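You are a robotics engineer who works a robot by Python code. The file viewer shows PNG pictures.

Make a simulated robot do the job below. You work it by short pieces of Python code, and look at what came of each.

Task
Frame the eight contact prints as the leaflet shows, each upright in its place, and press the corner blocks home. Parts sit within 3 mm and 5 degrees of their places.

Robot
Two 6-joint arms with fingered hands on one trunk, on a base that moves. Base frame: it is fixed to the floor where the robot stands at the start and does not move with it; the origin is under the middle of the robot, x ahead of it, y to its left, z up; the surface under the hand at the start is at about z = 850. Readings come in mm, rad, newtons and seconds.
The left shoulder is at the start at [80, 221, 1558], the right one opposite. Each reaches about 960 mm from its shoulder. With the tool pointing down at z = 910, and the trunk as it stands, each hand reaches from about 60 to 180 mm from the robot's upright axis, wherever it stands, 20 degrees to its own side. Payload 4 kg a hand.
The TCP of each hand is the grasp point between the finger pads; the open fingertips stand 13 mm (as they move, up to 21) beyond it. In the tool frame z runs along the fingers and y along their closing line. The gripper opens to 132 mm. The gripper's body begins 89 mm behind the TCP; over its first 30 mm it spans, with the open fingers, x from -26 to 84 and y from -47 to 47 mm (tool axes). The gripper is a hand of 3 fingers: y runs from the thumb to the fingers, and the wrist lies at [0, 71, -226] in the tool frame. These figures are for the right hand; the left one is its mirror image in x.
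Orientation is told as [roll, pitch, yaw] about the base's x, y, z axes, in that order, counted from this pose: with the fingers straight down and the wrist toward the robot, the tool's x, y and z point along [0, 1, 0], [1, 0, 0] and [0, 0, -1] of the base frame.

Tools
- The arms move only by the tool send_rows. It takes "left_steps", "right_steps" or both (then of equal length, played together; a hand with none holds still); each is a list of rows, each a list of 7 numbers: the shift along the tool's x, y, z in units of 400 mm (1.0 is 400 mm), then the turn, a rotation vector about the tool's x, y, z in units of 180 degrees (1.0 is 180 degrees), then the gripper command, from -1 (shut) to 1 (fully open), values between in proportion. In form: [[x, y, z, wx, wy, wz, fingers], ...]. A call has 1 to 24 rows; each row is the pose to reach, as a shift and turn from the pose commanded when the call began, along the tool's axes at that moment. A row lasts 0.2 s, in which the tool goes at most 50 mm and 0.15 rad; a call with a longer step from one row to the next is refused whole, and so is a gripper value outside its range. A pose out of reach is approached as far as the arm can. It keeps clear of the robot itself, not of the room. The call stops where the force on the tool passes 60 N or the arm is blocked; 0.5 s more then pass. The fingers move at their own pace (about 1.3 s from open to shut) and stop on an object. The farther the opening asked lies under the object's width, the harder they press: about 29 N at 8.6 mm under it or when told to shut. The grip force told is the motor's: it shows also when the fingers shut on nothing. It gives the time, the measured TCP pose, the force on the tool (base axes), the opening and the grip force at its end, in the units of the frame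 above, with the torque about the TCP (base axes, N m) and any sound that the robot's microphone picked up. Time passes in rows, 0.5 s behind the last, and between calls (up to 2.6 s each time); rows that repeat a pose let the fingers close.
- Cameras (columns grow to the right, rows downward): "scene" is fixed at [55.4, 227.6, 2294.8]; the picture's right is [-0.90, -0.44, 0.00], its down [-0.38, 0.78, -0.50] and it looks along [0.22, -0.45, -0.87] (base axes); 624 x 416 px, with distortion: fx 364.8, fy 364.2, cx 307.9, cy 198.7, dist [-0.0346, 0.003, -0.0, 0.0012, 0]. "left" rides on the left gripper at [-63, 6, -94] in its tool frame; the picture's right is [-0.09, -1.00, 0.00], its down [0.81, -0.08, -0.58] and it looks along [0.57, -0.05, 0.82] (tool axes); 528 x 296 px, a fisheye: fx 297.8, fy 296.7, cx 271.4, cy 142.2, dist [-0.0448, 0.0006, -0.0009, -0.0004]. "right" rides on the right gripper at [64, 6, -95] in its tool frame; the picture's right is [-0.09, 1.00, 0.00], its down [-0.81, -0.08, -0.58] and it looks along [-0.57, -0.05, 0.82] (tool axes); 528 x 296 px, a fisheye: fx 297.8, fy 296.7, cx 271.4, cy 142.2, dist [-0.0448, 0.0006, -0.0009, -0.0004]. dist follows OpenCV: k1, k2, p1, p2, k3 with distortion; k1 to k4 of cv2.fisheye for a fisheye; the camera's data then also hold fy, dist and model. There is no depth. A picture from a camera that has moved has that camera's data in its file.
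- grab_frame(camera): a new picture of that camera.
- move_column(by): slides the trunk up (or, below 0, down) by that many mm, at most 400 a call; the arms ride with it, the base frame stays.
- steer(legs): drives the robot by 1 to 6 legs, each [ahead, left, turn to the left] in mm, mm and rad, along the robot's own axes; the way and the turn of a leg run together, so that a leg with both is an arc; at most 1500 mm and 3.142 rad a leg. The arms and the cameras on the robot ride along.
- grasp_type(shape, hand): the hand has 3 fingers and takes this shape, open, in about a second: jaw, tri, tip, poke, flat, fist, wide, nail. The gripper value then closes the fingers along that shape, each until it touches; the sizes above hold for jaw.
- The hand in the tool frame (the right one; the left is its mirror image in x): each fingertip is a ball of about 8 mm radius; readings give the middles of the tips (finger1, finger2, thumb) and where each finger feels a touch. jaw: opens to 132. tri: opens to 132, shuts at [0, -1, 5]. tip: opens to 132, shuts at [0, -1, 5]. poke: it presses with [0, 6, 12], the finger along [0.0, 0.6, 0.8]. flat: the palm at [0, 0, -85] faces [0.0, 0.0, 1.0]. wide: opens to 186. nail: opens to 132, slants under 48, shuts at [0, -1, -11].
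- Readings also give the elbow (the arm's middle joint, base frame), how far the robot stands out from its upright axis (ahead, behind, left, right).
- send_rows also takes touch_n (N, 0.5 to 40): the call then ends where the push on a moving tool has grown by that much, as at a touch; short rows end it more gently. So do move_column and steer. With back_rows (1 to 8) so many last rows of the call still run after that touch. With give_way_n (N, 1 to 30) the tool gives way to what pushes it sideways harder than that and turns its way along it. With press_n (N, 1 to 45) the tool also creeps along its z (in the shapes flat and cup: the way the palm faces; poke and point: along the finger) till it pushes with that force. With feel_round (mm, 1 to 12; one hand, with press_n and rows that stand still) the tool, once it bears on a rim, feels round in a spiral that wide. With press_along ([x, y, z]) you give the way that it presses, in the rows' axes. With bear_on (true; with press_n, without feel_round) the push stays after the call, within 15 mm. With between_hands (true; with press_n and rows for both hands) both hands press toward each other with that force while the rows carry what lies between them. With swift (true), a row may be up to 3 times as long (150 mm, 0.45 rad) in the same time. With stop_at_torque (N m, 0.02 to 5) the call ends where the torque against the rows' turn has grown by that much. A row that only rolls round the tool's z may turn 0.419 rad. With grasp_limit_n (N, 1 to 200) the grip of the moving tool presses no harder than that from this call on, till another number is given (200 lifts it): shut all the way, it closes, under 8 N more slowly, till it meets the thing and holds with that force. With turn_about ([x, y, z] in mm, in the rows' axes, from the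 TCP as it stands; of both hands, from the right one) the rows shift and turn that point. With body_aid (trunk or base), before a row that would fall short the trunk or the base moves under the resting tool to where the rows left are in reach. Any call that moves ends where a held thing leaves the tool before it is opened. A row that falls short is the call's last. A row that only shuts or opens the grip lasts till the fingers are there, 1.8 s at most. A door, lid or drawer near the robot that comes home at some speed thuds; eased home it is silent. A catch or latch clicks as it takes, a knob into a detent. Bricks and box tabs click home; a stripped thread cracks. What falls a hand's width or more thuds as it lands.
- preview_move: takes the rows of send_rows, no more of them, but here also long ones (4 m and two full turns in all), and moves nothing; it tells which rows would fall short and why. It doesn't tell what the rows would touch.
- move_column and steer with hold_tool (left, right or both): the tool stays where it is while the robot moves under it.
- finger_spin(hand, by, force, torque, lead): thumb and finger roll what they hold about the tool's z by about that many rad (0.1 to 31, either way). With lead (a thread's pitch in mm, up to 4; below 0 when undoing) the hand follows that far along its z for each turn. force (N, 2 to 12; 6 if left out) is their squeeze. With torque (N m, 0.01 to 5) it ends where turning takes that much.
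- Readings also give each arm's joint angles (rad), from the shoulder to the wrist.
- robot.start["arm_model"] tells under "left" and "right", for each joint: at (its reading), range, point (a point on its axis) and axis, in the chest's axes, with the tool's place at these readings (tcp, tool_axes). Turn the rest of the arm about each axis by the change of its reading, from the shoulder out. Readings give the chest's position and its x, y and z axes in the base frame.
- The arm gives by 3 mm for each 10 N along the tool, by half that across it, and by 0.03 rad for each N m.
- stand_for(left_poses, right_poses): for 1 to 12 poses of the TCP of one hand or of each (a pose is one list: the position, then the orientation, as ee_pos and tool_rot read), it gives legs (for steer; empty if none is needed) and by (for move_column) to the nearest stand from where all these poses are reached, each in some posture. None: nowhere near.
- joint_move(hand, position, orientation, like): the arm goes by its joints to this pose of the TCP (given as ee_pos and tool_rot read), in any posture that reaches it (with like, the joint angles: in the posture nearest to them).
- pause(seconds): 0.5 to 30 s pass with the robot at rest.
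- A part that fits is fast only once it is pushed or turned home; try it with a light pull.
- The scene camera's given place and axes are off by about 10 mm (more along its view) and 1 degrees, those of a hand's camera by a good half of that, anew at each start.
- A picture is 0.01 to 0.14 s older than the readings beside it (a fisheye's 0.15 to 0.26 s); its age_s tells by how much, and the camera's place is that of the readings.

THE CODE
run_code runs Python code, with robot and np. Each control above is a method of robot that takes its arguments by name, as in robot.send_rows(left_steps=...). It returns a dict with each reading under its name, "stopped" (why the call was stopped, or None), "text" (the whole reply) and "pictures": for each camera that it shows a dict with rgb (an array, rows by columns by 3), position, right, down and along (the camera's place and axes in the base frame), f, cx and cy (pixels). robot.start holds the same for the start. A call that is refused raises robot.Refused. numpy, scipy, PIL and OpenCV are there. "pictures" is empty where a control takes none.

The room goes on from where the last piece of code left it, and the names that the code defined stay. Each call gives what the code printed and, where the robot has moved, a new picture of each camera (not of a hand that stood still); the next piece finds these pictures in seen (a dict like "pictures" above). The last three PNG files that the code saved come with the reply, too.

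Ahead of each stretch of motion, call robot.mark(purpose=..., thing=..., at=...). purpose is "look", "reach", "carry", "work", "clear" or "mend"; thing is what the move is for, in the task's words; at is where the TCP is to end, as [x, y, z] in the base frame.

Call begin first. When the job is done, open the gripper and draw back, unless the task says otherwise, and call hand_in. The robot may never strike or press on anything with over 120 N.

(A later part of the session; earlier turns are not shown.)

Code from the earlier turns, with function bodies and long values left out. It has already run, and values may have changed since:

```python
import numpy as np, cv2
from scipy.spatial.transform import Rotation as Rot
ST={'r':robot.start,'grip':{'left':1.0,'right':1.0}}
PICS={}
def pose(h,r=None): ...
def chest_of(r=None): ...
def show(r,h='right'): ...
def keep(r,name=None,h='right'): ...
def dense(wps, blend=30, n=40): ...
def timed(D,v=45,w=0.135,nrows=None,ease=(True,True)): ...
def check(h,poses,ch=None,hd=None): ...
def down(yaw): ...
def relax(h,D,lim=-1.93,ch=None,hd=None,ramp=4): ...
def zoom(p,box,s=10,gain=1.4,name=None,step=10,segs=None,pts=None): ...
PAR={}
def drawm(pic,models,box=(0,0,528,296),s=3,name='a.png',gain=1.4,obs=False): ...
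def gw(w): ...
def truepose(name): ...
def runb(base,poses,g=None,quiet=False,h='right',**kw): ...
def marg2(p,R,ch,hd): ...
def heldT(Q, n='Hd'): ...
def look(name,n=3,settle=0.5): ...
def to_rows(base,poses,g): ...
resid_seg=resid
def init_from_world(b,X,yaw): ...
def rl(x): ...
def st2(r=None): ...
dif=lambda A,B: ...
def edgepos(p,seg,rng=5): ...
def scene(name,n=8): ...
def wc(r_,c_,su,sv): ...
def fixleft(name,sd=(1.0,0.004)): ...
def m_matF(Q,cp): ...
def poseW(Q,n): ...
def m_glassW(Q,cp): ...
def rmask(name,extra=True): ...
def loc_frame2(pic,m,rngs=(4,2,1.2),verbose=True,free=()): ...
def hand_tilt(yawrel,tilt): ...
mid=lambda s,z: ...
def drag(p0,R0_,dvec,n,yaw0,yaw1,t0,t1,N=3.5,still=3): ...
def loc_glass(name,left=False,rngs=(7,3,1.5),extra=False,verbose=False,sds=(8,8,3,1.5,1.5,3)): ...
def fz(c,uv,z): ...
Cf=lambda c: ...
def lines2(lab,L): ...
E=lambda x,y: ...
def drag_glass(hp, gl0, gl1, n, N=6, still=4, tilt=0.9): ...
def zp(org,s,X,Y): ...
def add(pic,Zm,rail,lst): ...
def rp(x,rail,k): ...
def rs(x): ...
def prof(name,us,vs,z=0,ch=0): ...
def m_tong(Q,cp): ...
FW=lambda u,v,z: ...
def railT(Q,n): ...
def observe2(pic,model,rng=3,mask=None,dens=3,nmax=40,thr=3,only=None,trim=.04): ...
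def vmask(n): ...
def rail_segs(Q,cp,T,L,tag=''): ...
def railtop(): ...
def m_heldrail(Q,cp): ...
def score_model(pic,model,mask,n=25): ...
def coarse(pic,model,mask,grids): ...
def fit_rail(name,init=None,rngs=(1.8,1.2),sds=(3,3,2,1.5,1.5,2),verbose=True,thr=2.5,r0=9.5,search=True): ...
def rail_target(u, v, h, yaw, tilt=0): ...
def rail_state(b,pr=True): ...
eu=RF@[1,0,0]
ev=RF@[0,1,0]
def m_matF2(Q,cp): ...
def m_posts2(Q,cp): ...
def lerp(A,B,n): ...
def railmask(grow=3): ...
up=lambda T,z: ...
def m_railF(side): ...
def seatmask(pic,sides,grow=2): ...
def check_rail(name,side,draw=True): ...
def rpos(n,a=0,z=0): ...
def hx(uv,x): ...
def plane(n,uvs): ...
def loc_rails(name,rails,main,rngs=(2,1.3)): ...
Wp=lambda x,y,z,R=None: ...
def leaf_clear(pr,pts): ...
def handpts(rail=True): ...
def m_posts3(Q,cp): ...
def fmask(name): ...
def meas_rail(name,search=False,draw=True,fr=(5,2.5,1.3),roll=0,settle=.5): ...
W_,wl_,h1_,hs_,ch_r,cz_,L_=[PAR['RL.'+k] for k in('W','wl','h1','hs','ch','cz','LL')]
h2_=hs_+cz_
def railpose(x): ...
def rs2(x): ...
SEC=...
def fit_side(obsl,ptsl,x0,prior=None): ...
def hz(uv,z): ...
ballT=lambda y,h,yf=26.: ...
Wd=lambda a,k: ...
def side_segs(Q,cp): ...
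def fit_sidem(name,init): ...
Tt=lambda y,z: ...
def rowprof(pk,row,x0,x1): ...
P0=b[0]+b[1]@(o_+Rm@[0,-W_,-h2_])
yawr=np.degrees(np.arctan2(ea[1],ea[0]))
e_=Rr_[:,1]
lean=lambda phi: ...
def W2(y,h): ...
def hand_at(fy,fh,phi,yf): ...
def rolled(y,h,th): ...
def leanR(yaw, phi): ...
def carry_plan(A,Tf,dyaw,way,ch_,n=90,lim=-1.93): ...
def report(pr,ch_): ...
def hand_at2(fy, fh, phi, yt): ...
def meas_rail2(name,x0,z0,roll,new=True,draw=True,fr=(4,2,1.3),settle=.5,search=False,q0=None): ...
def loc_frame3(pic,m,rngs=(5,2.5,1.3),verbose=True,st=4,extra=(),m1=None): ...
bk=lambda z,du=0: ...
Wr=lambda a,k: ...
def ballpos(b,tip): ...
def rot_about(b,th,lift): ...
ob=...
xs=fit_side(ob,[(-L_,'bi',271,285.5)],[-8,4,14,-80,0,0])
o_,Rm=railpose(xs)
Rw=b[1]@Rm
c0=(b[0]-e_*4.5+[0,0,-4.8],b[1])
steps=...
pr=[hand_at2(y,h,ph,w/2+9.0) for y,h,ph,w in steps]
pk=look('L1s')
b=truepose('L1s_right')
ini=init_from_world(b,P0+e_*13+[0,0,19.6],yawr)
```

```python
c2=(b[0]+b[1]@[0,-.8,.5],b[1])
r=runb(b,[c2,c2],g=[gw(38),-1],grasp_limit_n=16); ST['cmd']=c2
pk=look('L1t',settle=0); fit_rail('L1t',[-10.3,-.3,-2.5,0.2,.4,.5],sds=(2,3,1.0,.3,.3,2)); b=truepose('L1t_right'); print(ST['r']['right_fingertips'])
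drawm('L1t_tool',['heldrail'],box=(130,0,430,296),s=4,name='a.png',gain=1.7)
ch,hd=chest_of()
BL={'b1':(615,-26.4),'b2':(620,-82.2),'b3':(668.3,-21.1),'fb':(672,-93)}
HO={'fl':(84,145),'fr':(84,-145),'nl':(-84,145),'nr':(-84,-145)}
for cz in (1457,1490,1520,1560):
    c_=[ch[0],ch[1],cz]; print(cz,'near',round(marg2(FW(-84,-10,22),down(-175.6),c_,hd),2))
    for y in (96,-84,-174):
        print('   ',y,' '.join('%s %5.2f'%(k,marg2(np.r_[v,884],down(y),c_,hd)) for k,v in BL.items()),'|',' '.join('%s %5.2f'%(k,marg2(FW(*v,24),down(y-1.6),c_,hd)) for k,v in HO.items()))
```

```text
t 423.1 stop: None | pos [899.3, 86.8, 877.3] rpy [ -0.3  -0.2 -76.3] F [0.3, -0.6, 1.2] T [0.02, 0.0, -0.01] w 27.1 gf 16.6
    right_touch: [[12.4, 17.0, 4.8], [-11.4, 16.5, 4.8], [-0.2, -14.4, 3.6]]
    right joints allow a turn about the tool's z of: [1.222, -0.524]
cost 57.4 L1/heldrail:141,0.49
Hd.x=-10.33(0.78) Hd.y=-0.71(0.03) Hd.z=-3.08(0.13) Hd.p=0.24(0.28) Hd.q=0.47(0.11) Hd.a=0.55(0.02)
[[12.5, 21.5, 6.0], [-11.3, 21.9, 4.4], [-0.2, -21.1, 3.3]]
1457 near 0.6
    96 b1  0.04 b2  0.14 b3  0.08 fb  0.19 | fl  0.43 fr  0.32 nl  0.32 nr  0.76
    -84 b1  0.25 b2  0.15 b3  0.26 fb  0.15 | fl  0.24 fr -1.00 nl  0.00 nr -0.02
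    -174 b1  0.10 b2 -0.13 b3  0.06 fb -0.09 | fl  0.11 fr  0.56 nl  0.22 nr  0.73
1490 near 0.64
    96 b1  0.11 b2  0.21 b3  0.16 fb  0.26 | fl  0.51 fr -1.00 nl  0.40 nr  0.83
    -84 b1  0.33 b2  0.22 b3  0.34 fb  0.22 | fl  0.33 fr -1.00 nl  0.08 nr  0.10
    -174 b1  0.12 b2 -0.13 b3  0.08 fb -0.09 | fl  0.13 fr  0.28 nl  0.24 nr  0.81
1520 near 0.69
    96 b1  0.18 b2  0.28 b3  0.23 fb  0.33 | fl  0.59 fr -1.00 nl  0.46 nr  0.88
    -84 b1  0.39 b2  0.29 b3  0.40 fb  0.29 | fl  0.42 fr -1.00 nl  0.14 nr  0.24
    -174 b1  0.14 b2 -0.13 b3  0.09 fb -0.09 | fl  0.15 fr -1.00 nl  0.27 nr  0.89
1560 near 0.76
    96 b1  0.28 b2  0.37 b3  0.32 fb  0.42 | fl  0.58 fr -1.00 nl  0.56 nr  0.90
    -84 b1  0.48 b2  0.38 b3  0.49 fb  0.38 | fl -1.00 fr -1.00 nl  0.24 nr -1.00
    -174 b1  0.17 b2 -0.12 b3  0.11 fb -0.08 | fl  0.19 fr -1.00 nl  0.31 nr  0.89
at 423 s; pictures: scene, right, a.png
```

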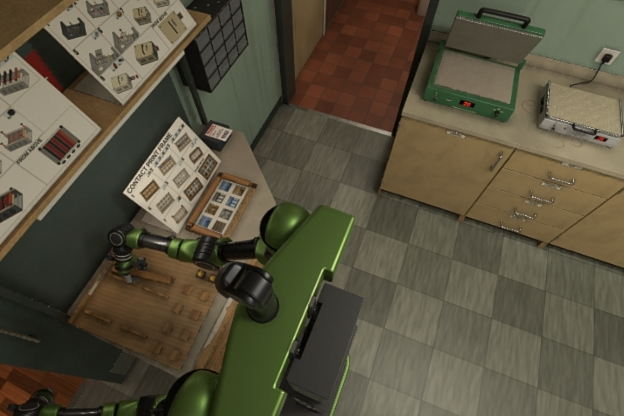

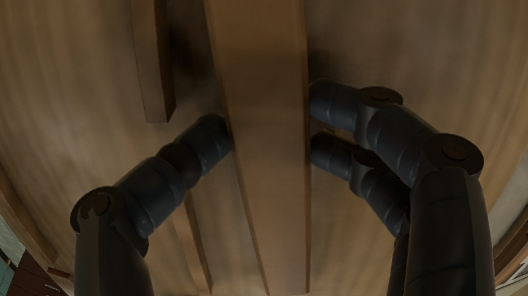

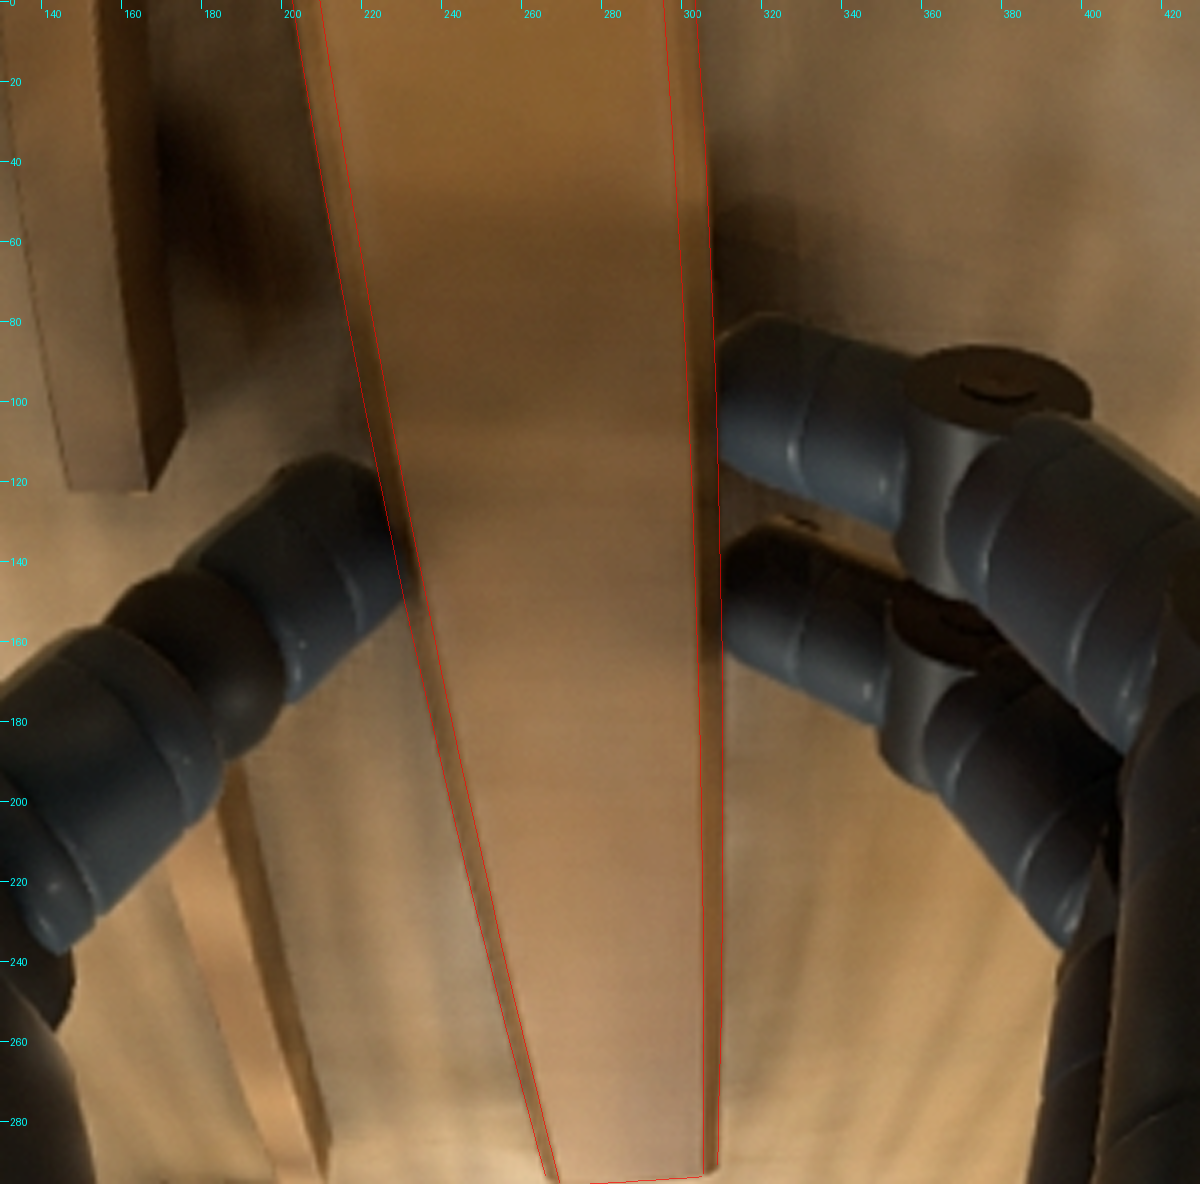

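```python
robot.mark(purpose='carry',thing='long rail',at=[float(x) for x in rail_target(-83.7,0,4,-90)[0]])
r=robot.move_column(by=120); keep(r); show(r,'right')
pk=look('L1u',settle=0); fit_rail('L1u',[-10.3,-.7,-3,0.2,.3,.5],sds=(1,3,1.0,.3,.6,2)); b=truepose('L1u_right'); ch,hd=chest_of()
assert abs(PAR['Hd.z']+3)<2 and 26<ST['r']['right_gripper_width']<29.5
Tf=rail_target(-83.7+2.5,-2,33,-90,1.2)
D=carry_plan(b,Tf,-99,[(.3,[800,-40,990],.3),(.72,[695,-290,955],.88)],ch)
pr=timed(D,v=40,w=.135); ms=report(pr,ch)
txt=robot.preview_move(right_steps=to_rows(b,pr,-1))['text'].split('\n')[0]; print(txt); assert txt.startswith('every') and ms.min()>0.05
o_,Rm=heldT(PAR); low=[min((p+R@(o_+Rm@[a,w,-19.3]))[2] for a in(-138,138) for w in(-15,15)) for p,R in pr]; assert min(low[:-4])>908
r=runb(b,pr); ST['cmd']=Tf
b,st=meas_rail2('L1h',-10.3,-3,0.2,search=True)
```

```text
t 425.2 stop: None | pos [899.7, 87.5, 997.1] rpy [ -0.3  -0.2 -76.3] F [0.2, 0.1, -0.3] T [0.0, -0.05, -0.01] w 27.1 gf 15.9
    right_touch: [[12.2, 15.8, 4.8], [-11.1, 15.7, 5.6], [-0.3, -14.9, 4.9]]
cost 62.9 L1/heldrail:141,0.49
Hd.x=-11.11(0.61) Hd.y=0.35(0.02) Hd.z=-2.62(0.13) Hd.p=0.23(0.28) Hd.q=0.94(0.11) Hd.a=0.47(0.02)
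rows 16 jump 0.19 
margin [0.34 0.31 0.3  0.31 0.32 0.34 0.36 0.39 0.42 0.46 0.49 0.53 0.59 0.57 0.57 0.58] 
leaf [158 144 124  89  47  39  51  72  94 116 139 161 177 177 175 171] 
low [979, 978, 976, 974, 971, 969, 965, 962, 958, 953, 948, 942, 931, 916, 903, 895] 
tilt [0, 0, 0, 0, 0, 0, 0, 0, 0, 0, 0, 0, 0, 0, 0, 0] 
xmax 1014.0
every row is in reach
t 429.6 stop: None | pos [681.8, -353.7, 913.5] rpy [   0.2   -0.2 -175.2] F [0.3, -1.1, -0.5] T [-0.01, -0.03, -0.01] w 27.2 gf 15.4
    right_touch: [[12.4, 16.3, 4.8], [-11.0, 15.9, 5.0], [-0.1, -15.2, 3.7]]
    right joints allow a turn about the tool's z of: [0.349, -1.222]
cost 48.3 L1/heldrail:128,0.40
Hd.x=-9.98(0.27) Hd.y=0.04(0.02) Hd.z=-3.76(0.10) Hd.p=0.42(0.19) Hd.q=1.53(0.07) Hd.a=0.40(0.02)
cost 10.2 L1h/matF:137,0.15

true-reading [-2.1  1.4  0.7]
far end [-85.1 134.8  29.3] near end [ -85.  -141.8   38.1] centre [-85.1  -3.5  33.7] roll 0.3
F [0.4, 0.1, -0.7] T [-0.01, 0.01, 0.02]
at 430 s; pictures: scene, right, left, a.png, b.png
```

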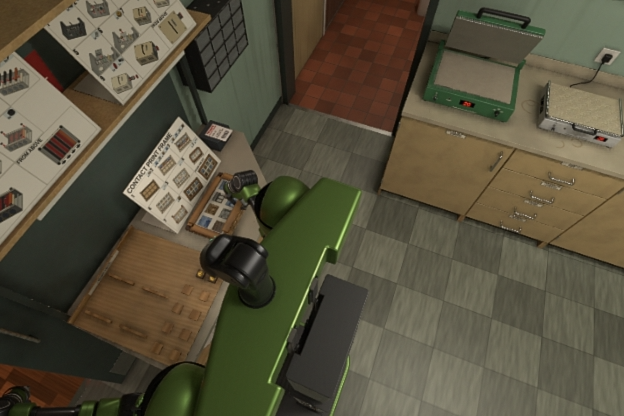

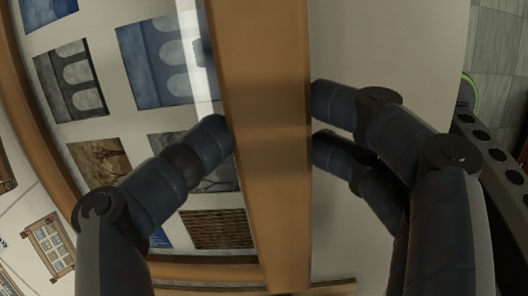

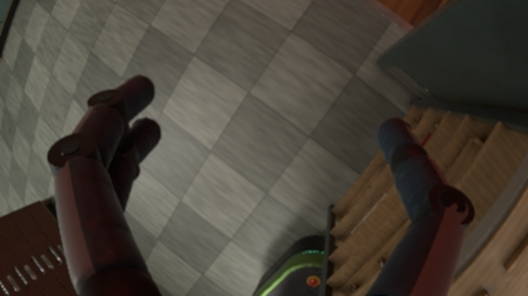

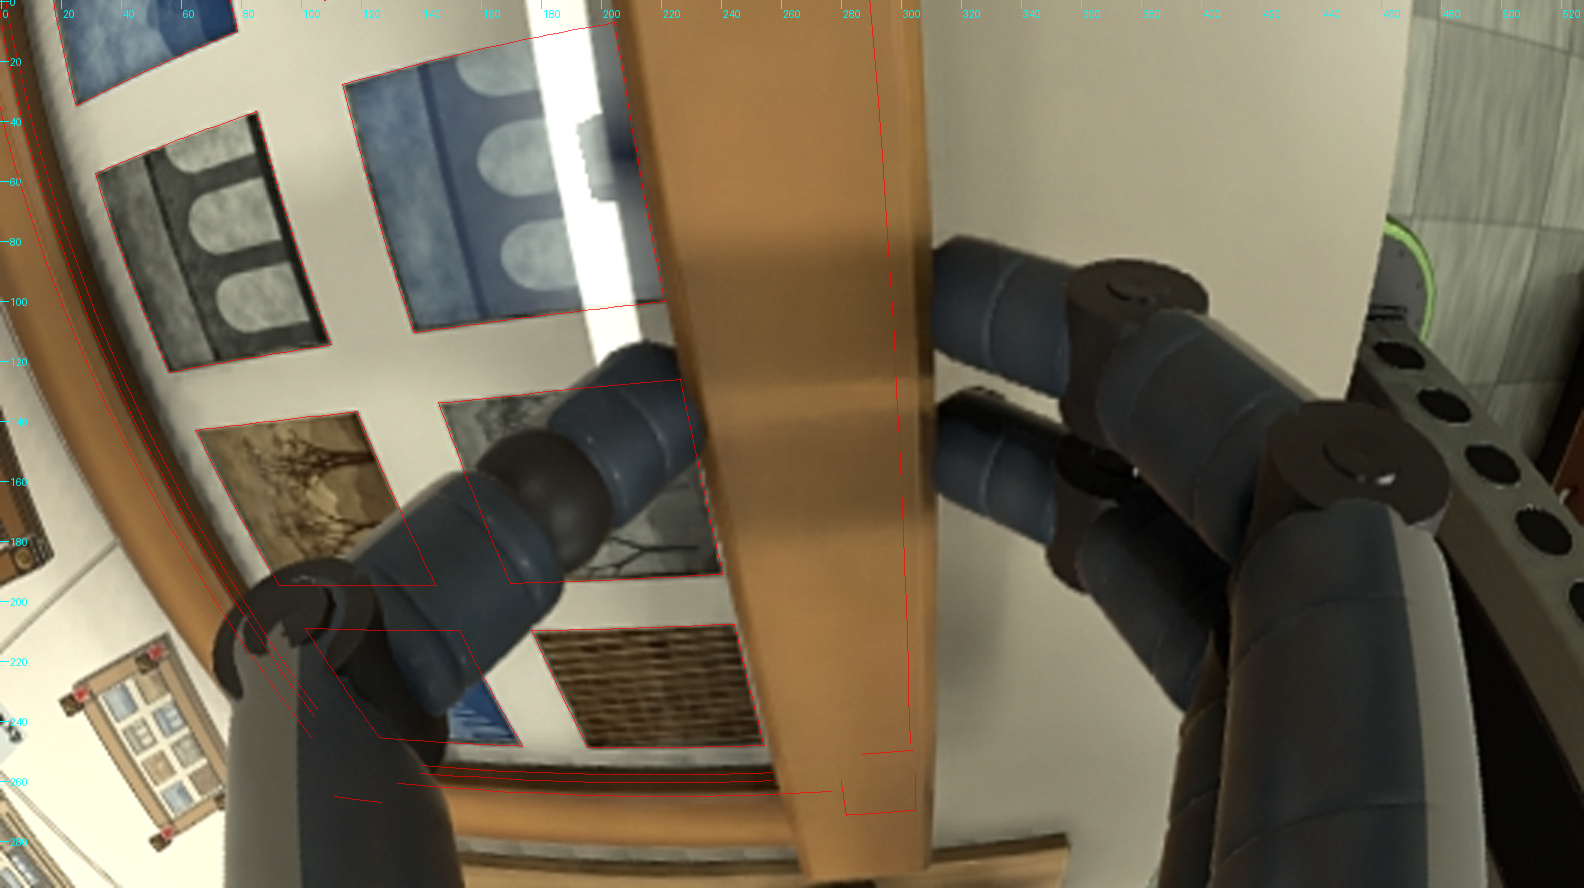

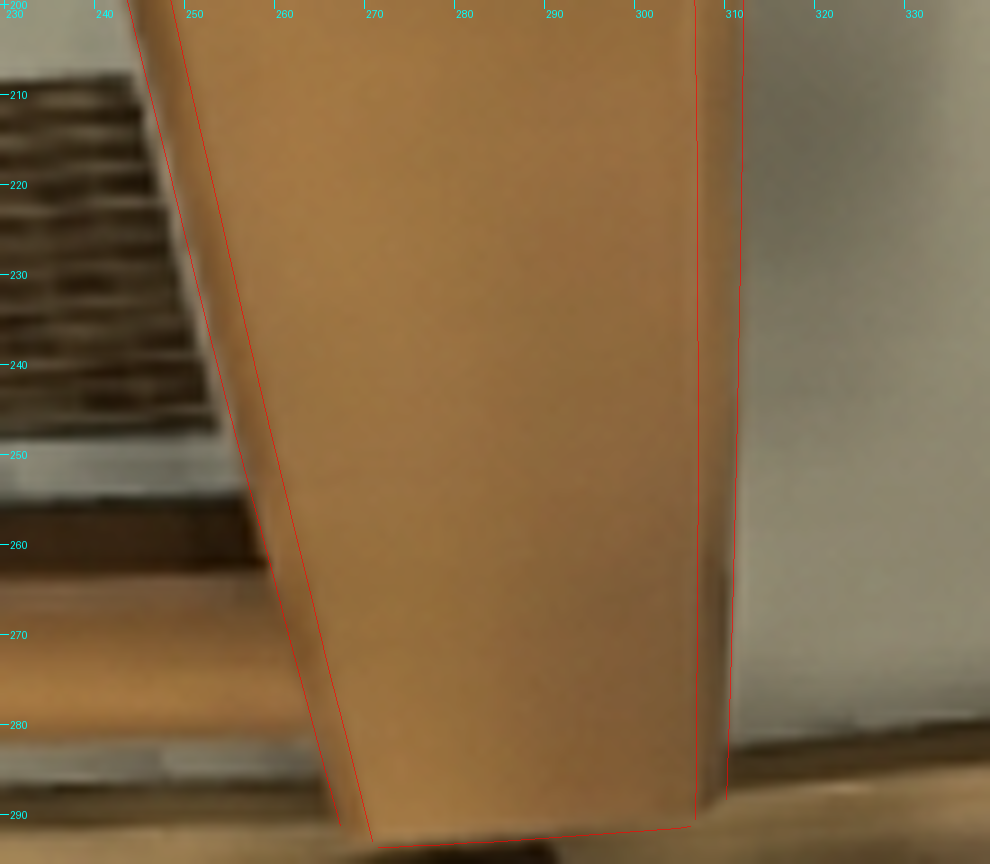

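```python
T=rail_target(-83.8,-3.6,8.6,-90,1.6)
D=dense([b,up(T,12),T],8); pr=timed(D,v=7,w=.05)
r=runb(b,pr+[T]); ST['cmd']=T
b,st=meas_rail2('L1l2',-10.3,-3.3,0.3)
drawm('L1l2_right',['matF','post'],box=(200,200,370,296),s=9,name='b.png')
```

```text
t 431.7 stop: None | pos [683.6, -353.2, 888.0] rpy [  -0.2   -0.3 -175.2] F [-0.6, -0.5, -0.9] T [-0.02, -0.02, -0.03] w 27.2 gf 16.0
    right_touch: [[12.1, 16.2, 5.0], [-11.5, 16.6, 5.6], [0.9, -15.1, 3.4]]
    right joints allow a turn about the tool's z of: [0.524, -1.396]
cost 44.4 L1l/heldrail:146,0.27
Hd.x=-10.20(0.27) Hd.y=0.04(0.02) Hd.z=-3.87(0.10) Hd.p=0.49(0.19) Hd.q=1.23(0.08) Hd.a=0.41(0.02)
cost 12.6 L1l2/matF:150,0.15

true-reading [-2.2  2.1  0.9]
far end [-83.9 136.1   6.3] near end [ -83.8 -140.6   11.5] centre [-83.8  -2.2   8.9] roll 0.1
F [0.3, -0.1, -0.2] T [-0.01, 0.0, 0.0]
at 432 s; pictures: scene, right, a.png, b.png
```

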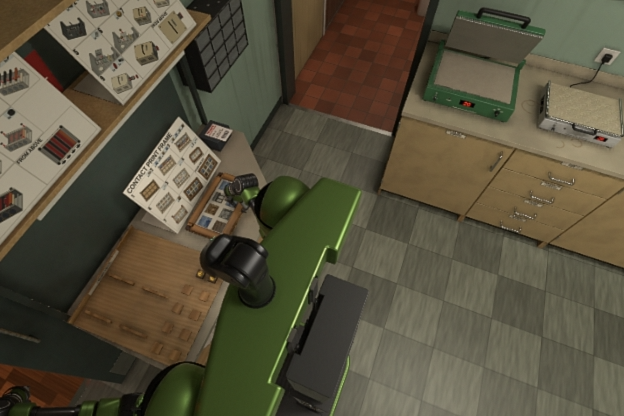

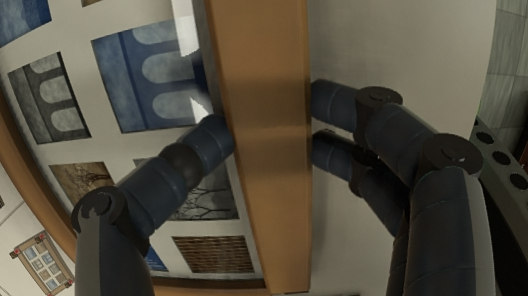

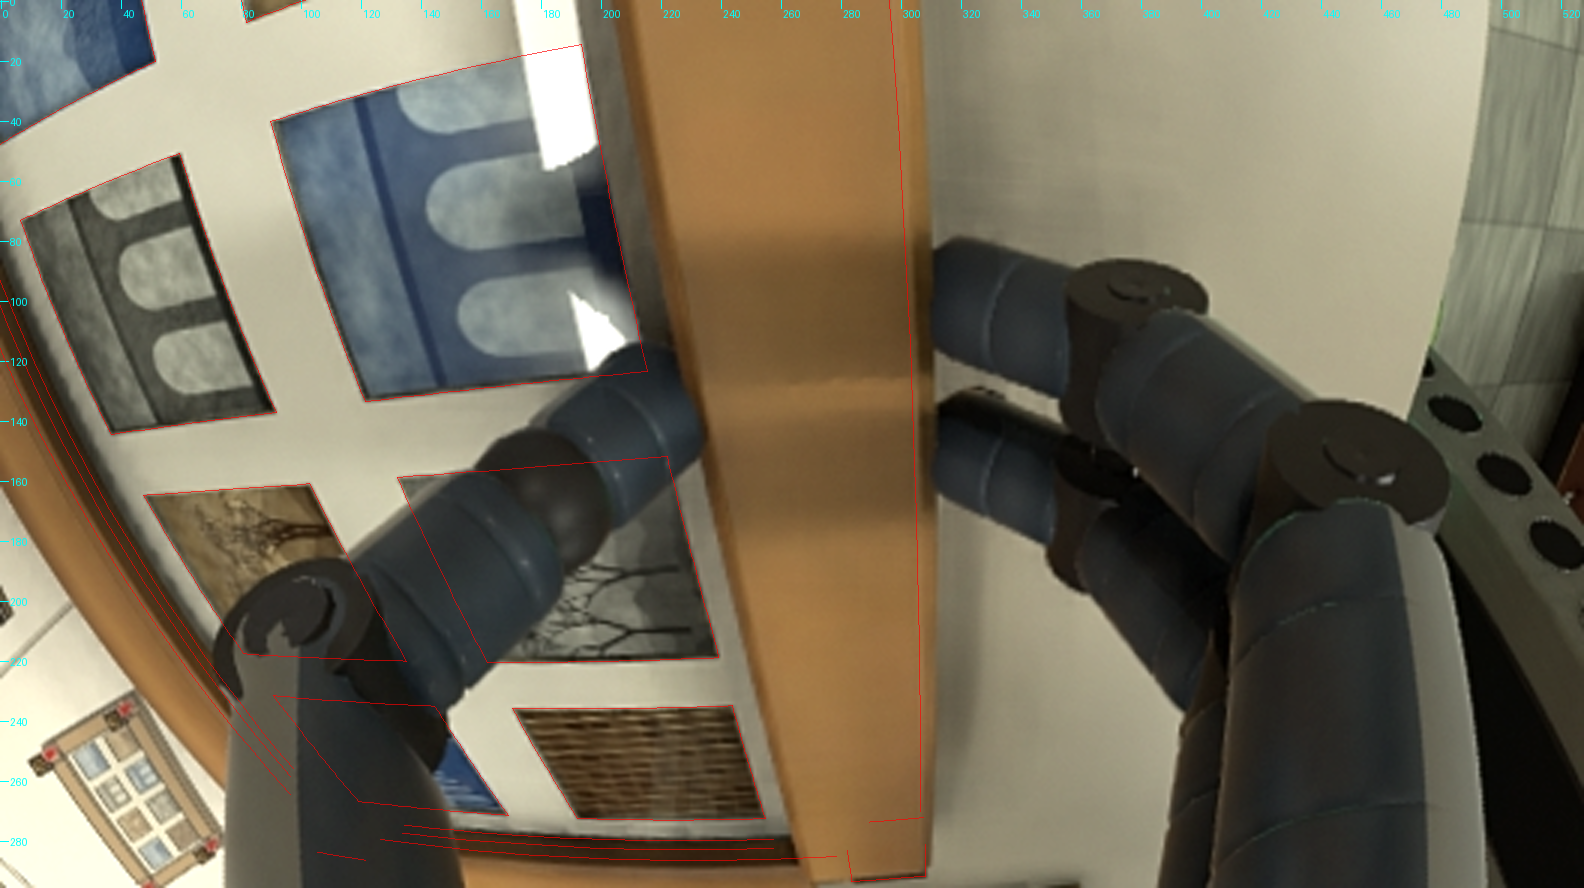

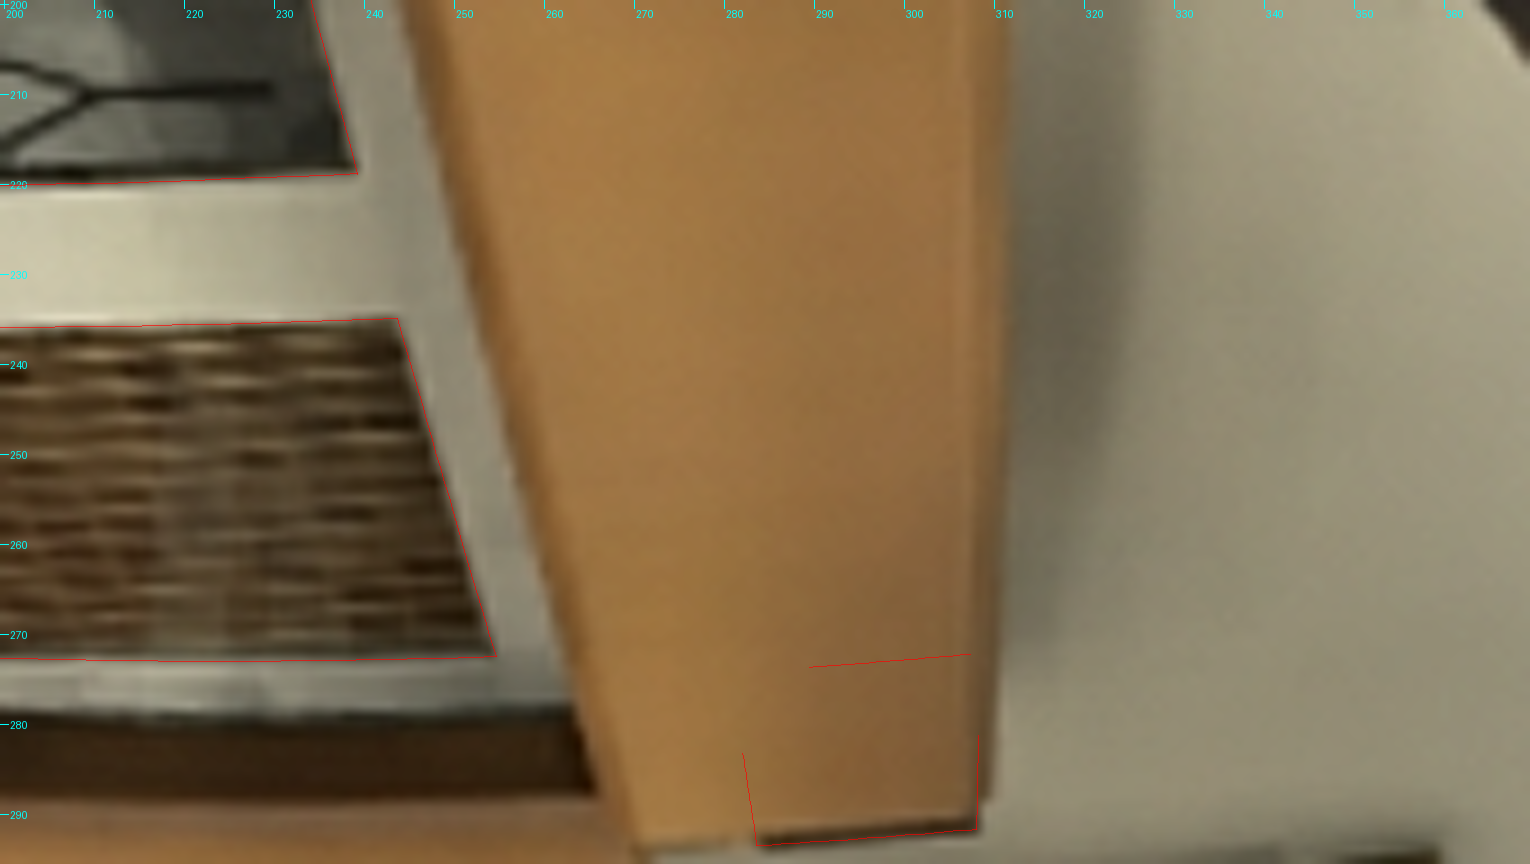

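```python
import inspect
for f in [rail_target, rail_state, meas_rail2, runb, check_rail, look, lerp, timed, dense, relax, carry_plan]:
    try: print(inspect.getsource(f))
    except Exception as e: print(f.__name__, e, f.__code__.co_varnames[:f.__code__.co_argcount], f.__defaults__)
print(b)
print(pose('right'))
```

```text
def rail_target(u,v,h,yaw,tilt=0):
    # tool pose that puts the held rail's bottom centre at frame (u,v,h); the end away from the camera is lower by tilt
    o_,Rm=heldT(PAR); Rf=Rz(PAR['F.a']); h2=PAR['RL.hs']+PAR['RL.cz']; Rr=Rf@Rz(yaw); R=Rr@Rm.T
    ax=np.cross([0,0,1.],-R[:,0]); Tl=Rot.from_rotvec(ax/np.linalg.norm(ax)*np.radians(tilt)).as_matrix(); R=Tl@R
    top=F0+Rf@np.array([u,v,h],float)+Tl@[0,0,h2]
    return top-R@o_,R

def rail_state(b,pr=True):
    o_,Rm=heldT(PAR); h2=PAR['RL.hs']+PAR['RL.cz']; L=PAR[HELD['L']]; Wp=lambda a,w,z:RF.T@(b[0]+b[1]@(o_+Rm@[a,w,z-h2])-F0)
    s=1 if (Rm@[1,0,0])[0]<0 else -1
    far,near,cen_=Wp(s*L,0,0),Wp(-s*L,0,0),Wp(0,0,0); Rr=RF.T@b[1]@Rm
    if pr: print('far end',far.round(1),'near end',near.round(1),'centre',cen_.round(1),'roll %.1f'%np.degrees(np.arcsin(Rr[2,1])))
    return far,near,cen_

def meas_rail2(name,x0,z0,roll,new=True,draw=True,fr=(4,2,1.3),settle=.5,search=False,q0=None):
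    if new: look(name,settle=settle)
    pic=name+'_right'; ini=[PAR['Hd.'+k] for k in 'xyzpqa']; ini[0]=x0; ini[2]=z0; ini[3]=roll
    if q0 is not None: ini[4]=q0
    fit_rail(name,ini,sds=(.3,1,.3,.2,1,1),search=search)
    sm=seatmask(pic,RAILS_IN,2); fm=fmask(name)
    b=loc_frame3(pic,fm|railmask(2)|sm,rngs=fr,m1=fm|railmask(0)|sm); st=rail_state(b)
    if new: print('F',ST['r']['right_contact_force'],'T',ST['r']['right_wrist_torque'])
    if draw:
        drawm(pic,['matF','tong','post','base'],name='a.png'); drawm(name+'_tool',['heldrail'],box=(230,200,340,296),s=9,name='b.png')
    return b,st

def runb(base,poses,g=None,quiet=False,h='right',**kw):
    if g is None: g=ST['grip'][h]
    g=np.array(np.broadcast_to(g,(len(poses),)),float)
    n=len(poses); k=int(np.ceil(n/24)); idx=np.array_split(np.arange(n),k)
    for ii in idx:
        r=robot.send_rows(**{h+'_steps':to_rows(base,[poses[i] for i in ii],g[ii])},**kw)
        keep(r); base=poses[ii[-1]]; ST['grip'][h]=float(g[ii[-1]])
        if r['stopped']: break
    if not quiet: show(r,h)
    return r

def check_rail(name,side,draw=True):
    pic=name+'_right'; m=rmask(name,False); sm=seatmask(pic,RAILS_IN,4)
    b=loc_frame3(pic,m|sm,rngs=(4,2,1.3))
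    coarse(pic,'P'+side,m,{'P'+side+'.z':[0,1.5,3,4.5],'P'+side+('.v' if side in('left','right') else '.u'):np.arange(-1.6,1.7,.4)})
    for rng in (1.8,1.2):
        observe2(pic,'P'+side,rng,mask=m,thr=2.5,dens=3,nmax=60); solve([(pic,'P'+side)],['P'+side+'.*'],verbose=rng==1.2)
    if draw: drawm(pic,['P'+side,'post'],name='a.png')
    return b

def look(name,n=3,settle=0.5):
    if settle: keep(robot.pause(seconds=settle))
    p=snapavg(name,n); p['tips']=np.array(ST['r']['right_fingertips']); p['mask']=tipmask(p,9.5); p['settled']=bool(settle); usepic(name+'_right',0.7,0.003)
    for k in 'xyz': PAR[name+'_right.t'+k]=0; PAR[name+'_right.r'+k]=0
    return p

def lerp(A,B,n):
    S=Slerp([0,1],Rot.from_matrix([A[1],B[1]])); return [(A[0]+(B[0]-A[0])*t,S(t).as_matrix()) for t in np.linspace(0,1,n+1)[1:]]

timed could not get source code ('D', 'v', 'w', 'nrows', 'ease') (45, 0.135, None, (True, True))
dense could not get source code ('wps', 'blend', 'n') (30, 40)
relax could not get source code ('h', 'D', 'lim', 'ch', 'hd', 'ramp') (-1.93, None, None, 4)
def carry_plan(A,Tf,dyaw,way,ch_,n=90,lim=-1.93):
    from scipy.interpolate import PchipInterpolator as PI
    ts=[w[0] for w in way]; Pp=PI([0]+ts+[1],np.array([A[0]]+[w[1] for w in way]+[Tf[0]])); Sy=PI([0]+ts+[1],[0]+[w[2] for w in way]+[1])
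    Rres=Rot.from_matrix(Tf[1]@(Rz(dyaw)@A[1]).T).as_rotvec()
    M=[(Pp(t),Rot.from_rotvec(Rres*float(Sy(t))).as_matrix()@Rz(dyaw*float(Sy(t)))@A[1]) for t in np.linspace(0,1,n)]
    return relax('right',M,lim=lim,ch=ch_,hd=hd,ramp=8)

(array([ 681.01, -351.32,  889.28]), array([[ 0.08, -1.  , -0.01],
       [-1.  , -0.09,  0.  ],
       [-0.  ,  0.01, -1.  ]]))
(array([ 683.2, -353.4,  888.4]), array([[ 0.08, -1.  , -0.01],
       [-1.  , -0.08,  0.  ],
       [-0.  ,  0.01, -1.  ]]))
at 432 s; pictures: none, as the robot has not moved
```

```python
st=rail_state(b)
T1=rail_target(-83.8,1.6,8.2,-90,1.4); print(T1[0]-b[0], Rot.from_matrix(T1[1]@b[1].T).as_rotvec()*57.3)
rail_state(T1)
T2=rail_target(-83.8,0.3,6.2,-90,0.45); print(T2[0]-b[0], Rot.from_matrix(T2[1]@b[1].T).as_rotvec()*57.3)
rail_state(T2)
print(ST['r']['right_contact_force'], ST['grip'])
from PIL import Image
Image.fromarray(np.clip(PICS['L1l2_right']['rgb'],0,255).astype(np.uint8)).resize((1056,592)).save('a.png') if 'rgb' in PICS['L1l2_right'] else print(PICS['L1l2_right'].keys())
```

```text
far end [-83.9 136.1   6.3] near end [ -83.8 -140.6   11.5] centre [-83.8  -2.2   8.9] roll 0.1
[-0.24  3.91 -0.66] [-0.32  0.09 -0.03]
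far end [-83.8 139.9   4.8] near end [ -83.8 -136.7   11.6] centre [-83.8   1.6   8.2] roll 0.0
[-0.12  2.36 -2.83] [ 0.62  0.17 -0.03]
far end [-83.8 138.6   5.1] near end [ -83.8 -138.     7.3] centre [-83.8   0.3   6.2] roll 0.0
[0.3, -0.1, -0.2] {'left': 0.5757575757575757, 'right': -1.0}
at 432 s; pictures: a.png
```

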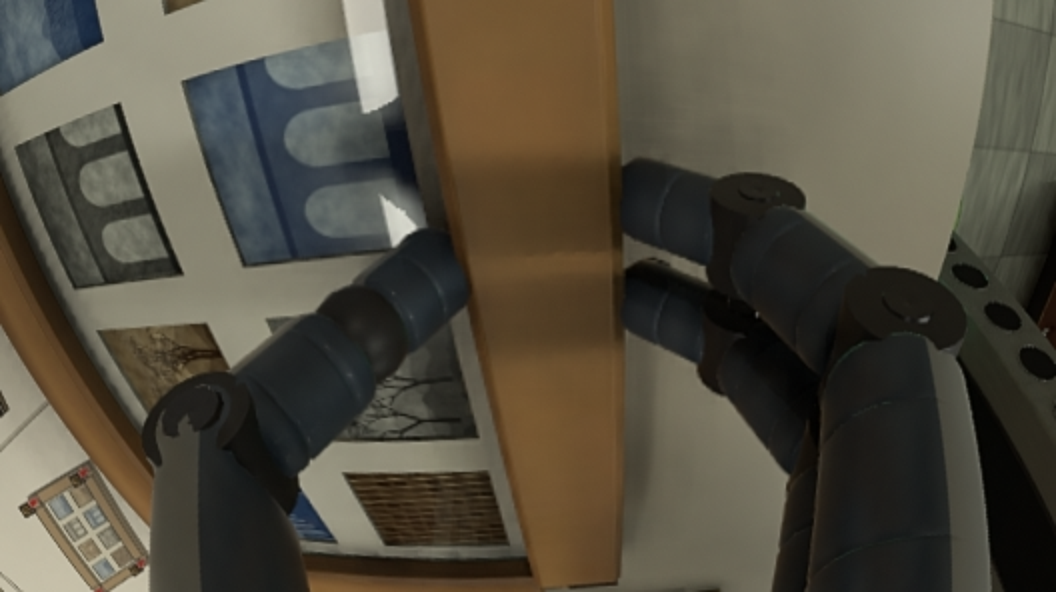

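```python
robot.mark(purpose="carry",thing="near long rail",at=[float(x) for x in T2[0].round(0)])
r=runb(b,lerp(b,T1,6),touch_n=2.5)
b,st=meas_rail2('L1m',-10.3,-3.3,0.3)
```

```text
t 433.8 stop: None | pos [683.3, -347.6, 887.4] rpy [  -0.2   -0.4 -175.2] F [-1.1, -0.8, -0.5] T [-0.04, 0.06, -0.01] w 27.6 gf 16.6
    right_touch: [[11.8, 16.1, 4.8], [-10.4, 14.5, 4.3], [0.2, -15.5, 3.5]]
    right joints allow a turn about the tool's z of: [0.349, -1.396]
cost 36.8 L1/heldrail:108,0.20
Hd.x=-10.12(0.28) Hd.y=-0.43(0.03) Hd.z=-3.99(0.15) Hd.p=0.49(0.19) Hd.q=1.25(0.10) Hd.a=0.66(0.03)
cost 12.3 L1m/matF:147,0.14

true-reading [-2.4  1.   0.5]
far end [-82.6 140.8   4.9] near end [ -83.6 -135.9   10.4] centre [-83.1   2.5   7.6] roll 0.1
F [-2.1, -0.2, -0.1] T [-0.01, -0.01, 0.02]
at 434 s; pictures: scene, right, a.png, b.png
```

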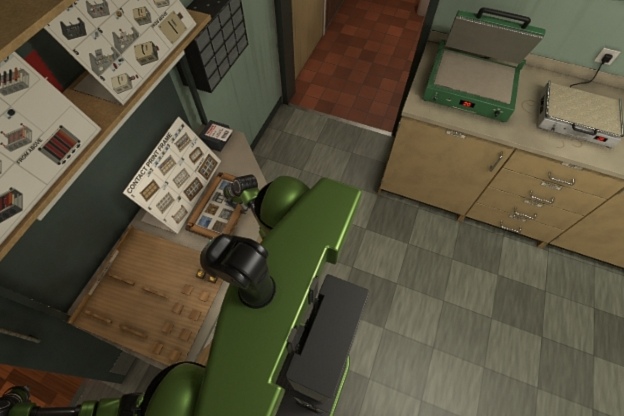

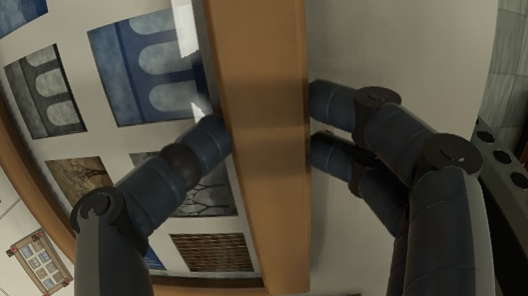

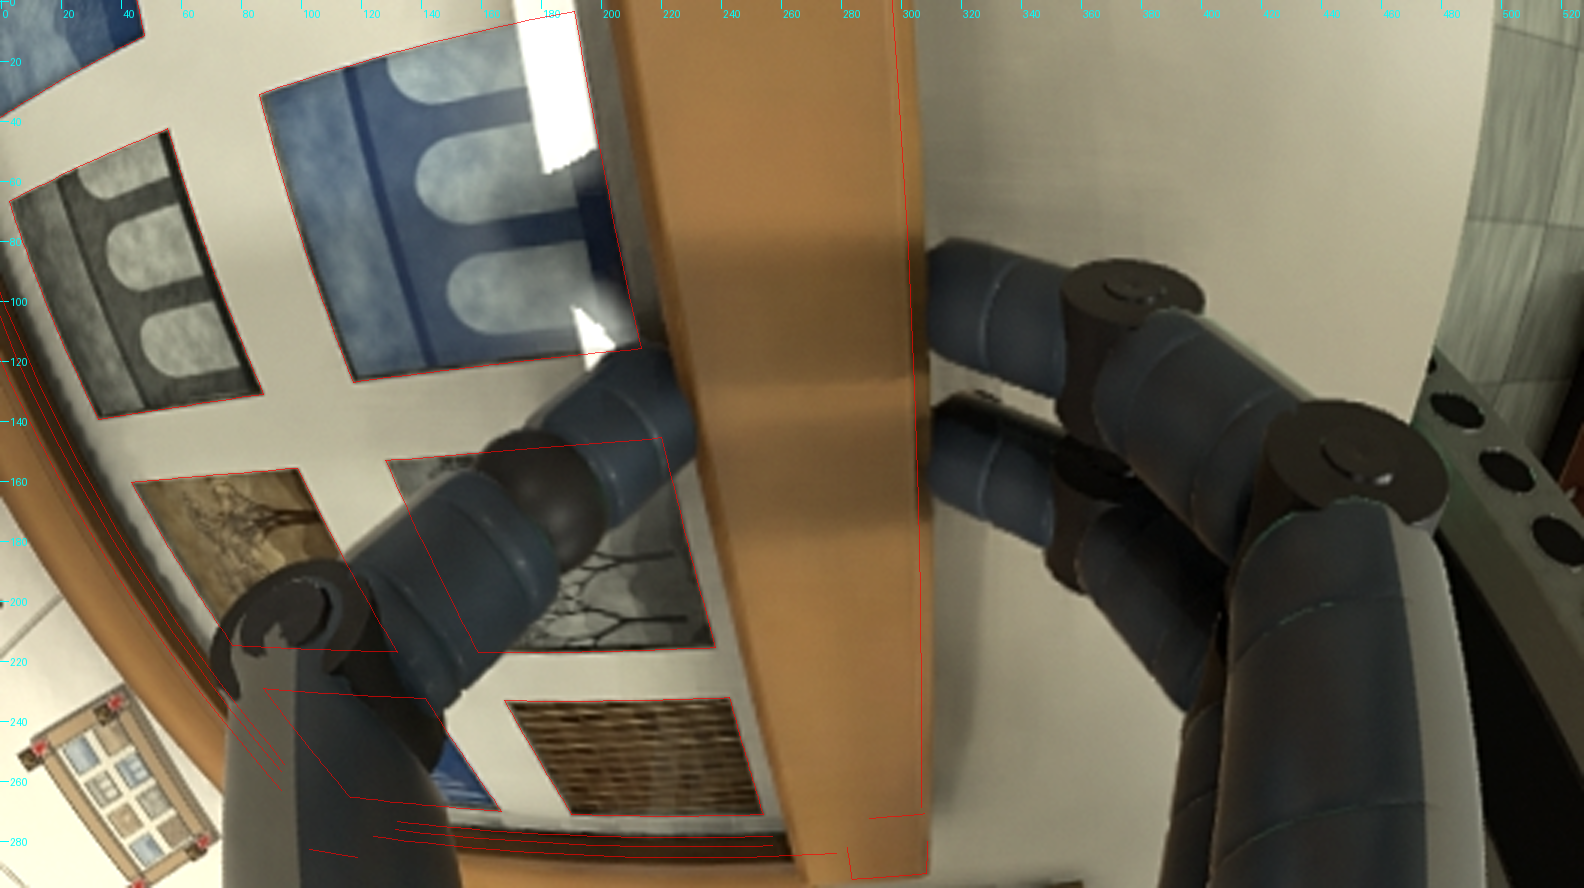

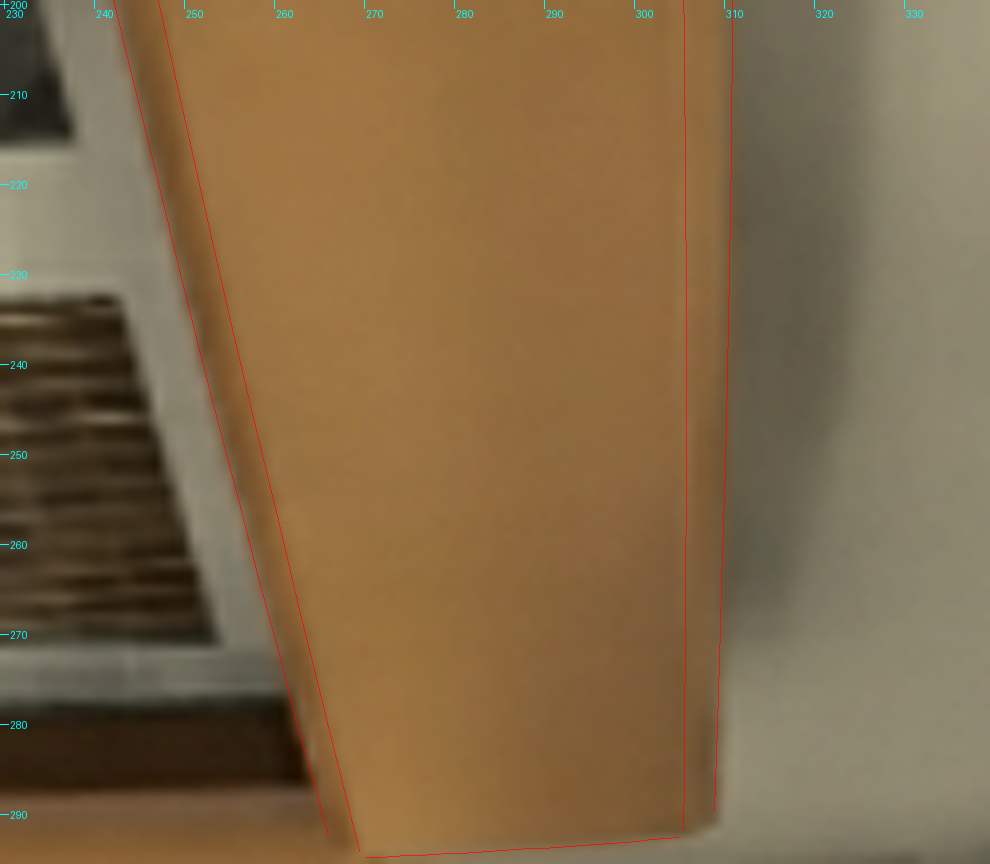

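```python
Tn=(b[0]+1.5*ev-0.3*eu,b[1])
r=runb(b,lerp(b,Tn,5),touch_n=2.0)
b,st=meas_rail2('L1n',-10.3,-3.3,0.3)
```

```text
t 435.4 stop: None | pos [683.5, -347.7, 886.4] rpy [  -0.2   -0.4 -175.2] F [-3.0, -1.8, -0.1] T [-0.02, 0.02, 0.01] w 27.6 gf 16.2
    right_touch: [[12.3, 17.0, 5.0], [-10.8, 14.8, 4.2], [-0.1, -15.8, 4.0]]
    right joints allow a turn about the tool's z of: [0.349, -1.396]
cost 38.0 L1/heldrail:126,0.27
Hd.x=-9.99(0.28) Hd.y=-0.66(0.03) Hd.z=-3.67(0.11) Hd.p=0.41(0.19) Hd.q=0.99(0.08) Hd.a=0.51(0.02)
cost 10.9 L1n/matF:149,0.15

true-reading [-2.6  1.9  0.8]
far end [-82.7 141.6   4.4] near end [ -83.  -135.1    8.5] centre [-82.8   3.3   6.5] roll -0.0
F [-2.1, -0.7, -1.0] T [-0.03, 0.05, 0.04]
at 436 s; pictures: scene, a.png, b.png
```

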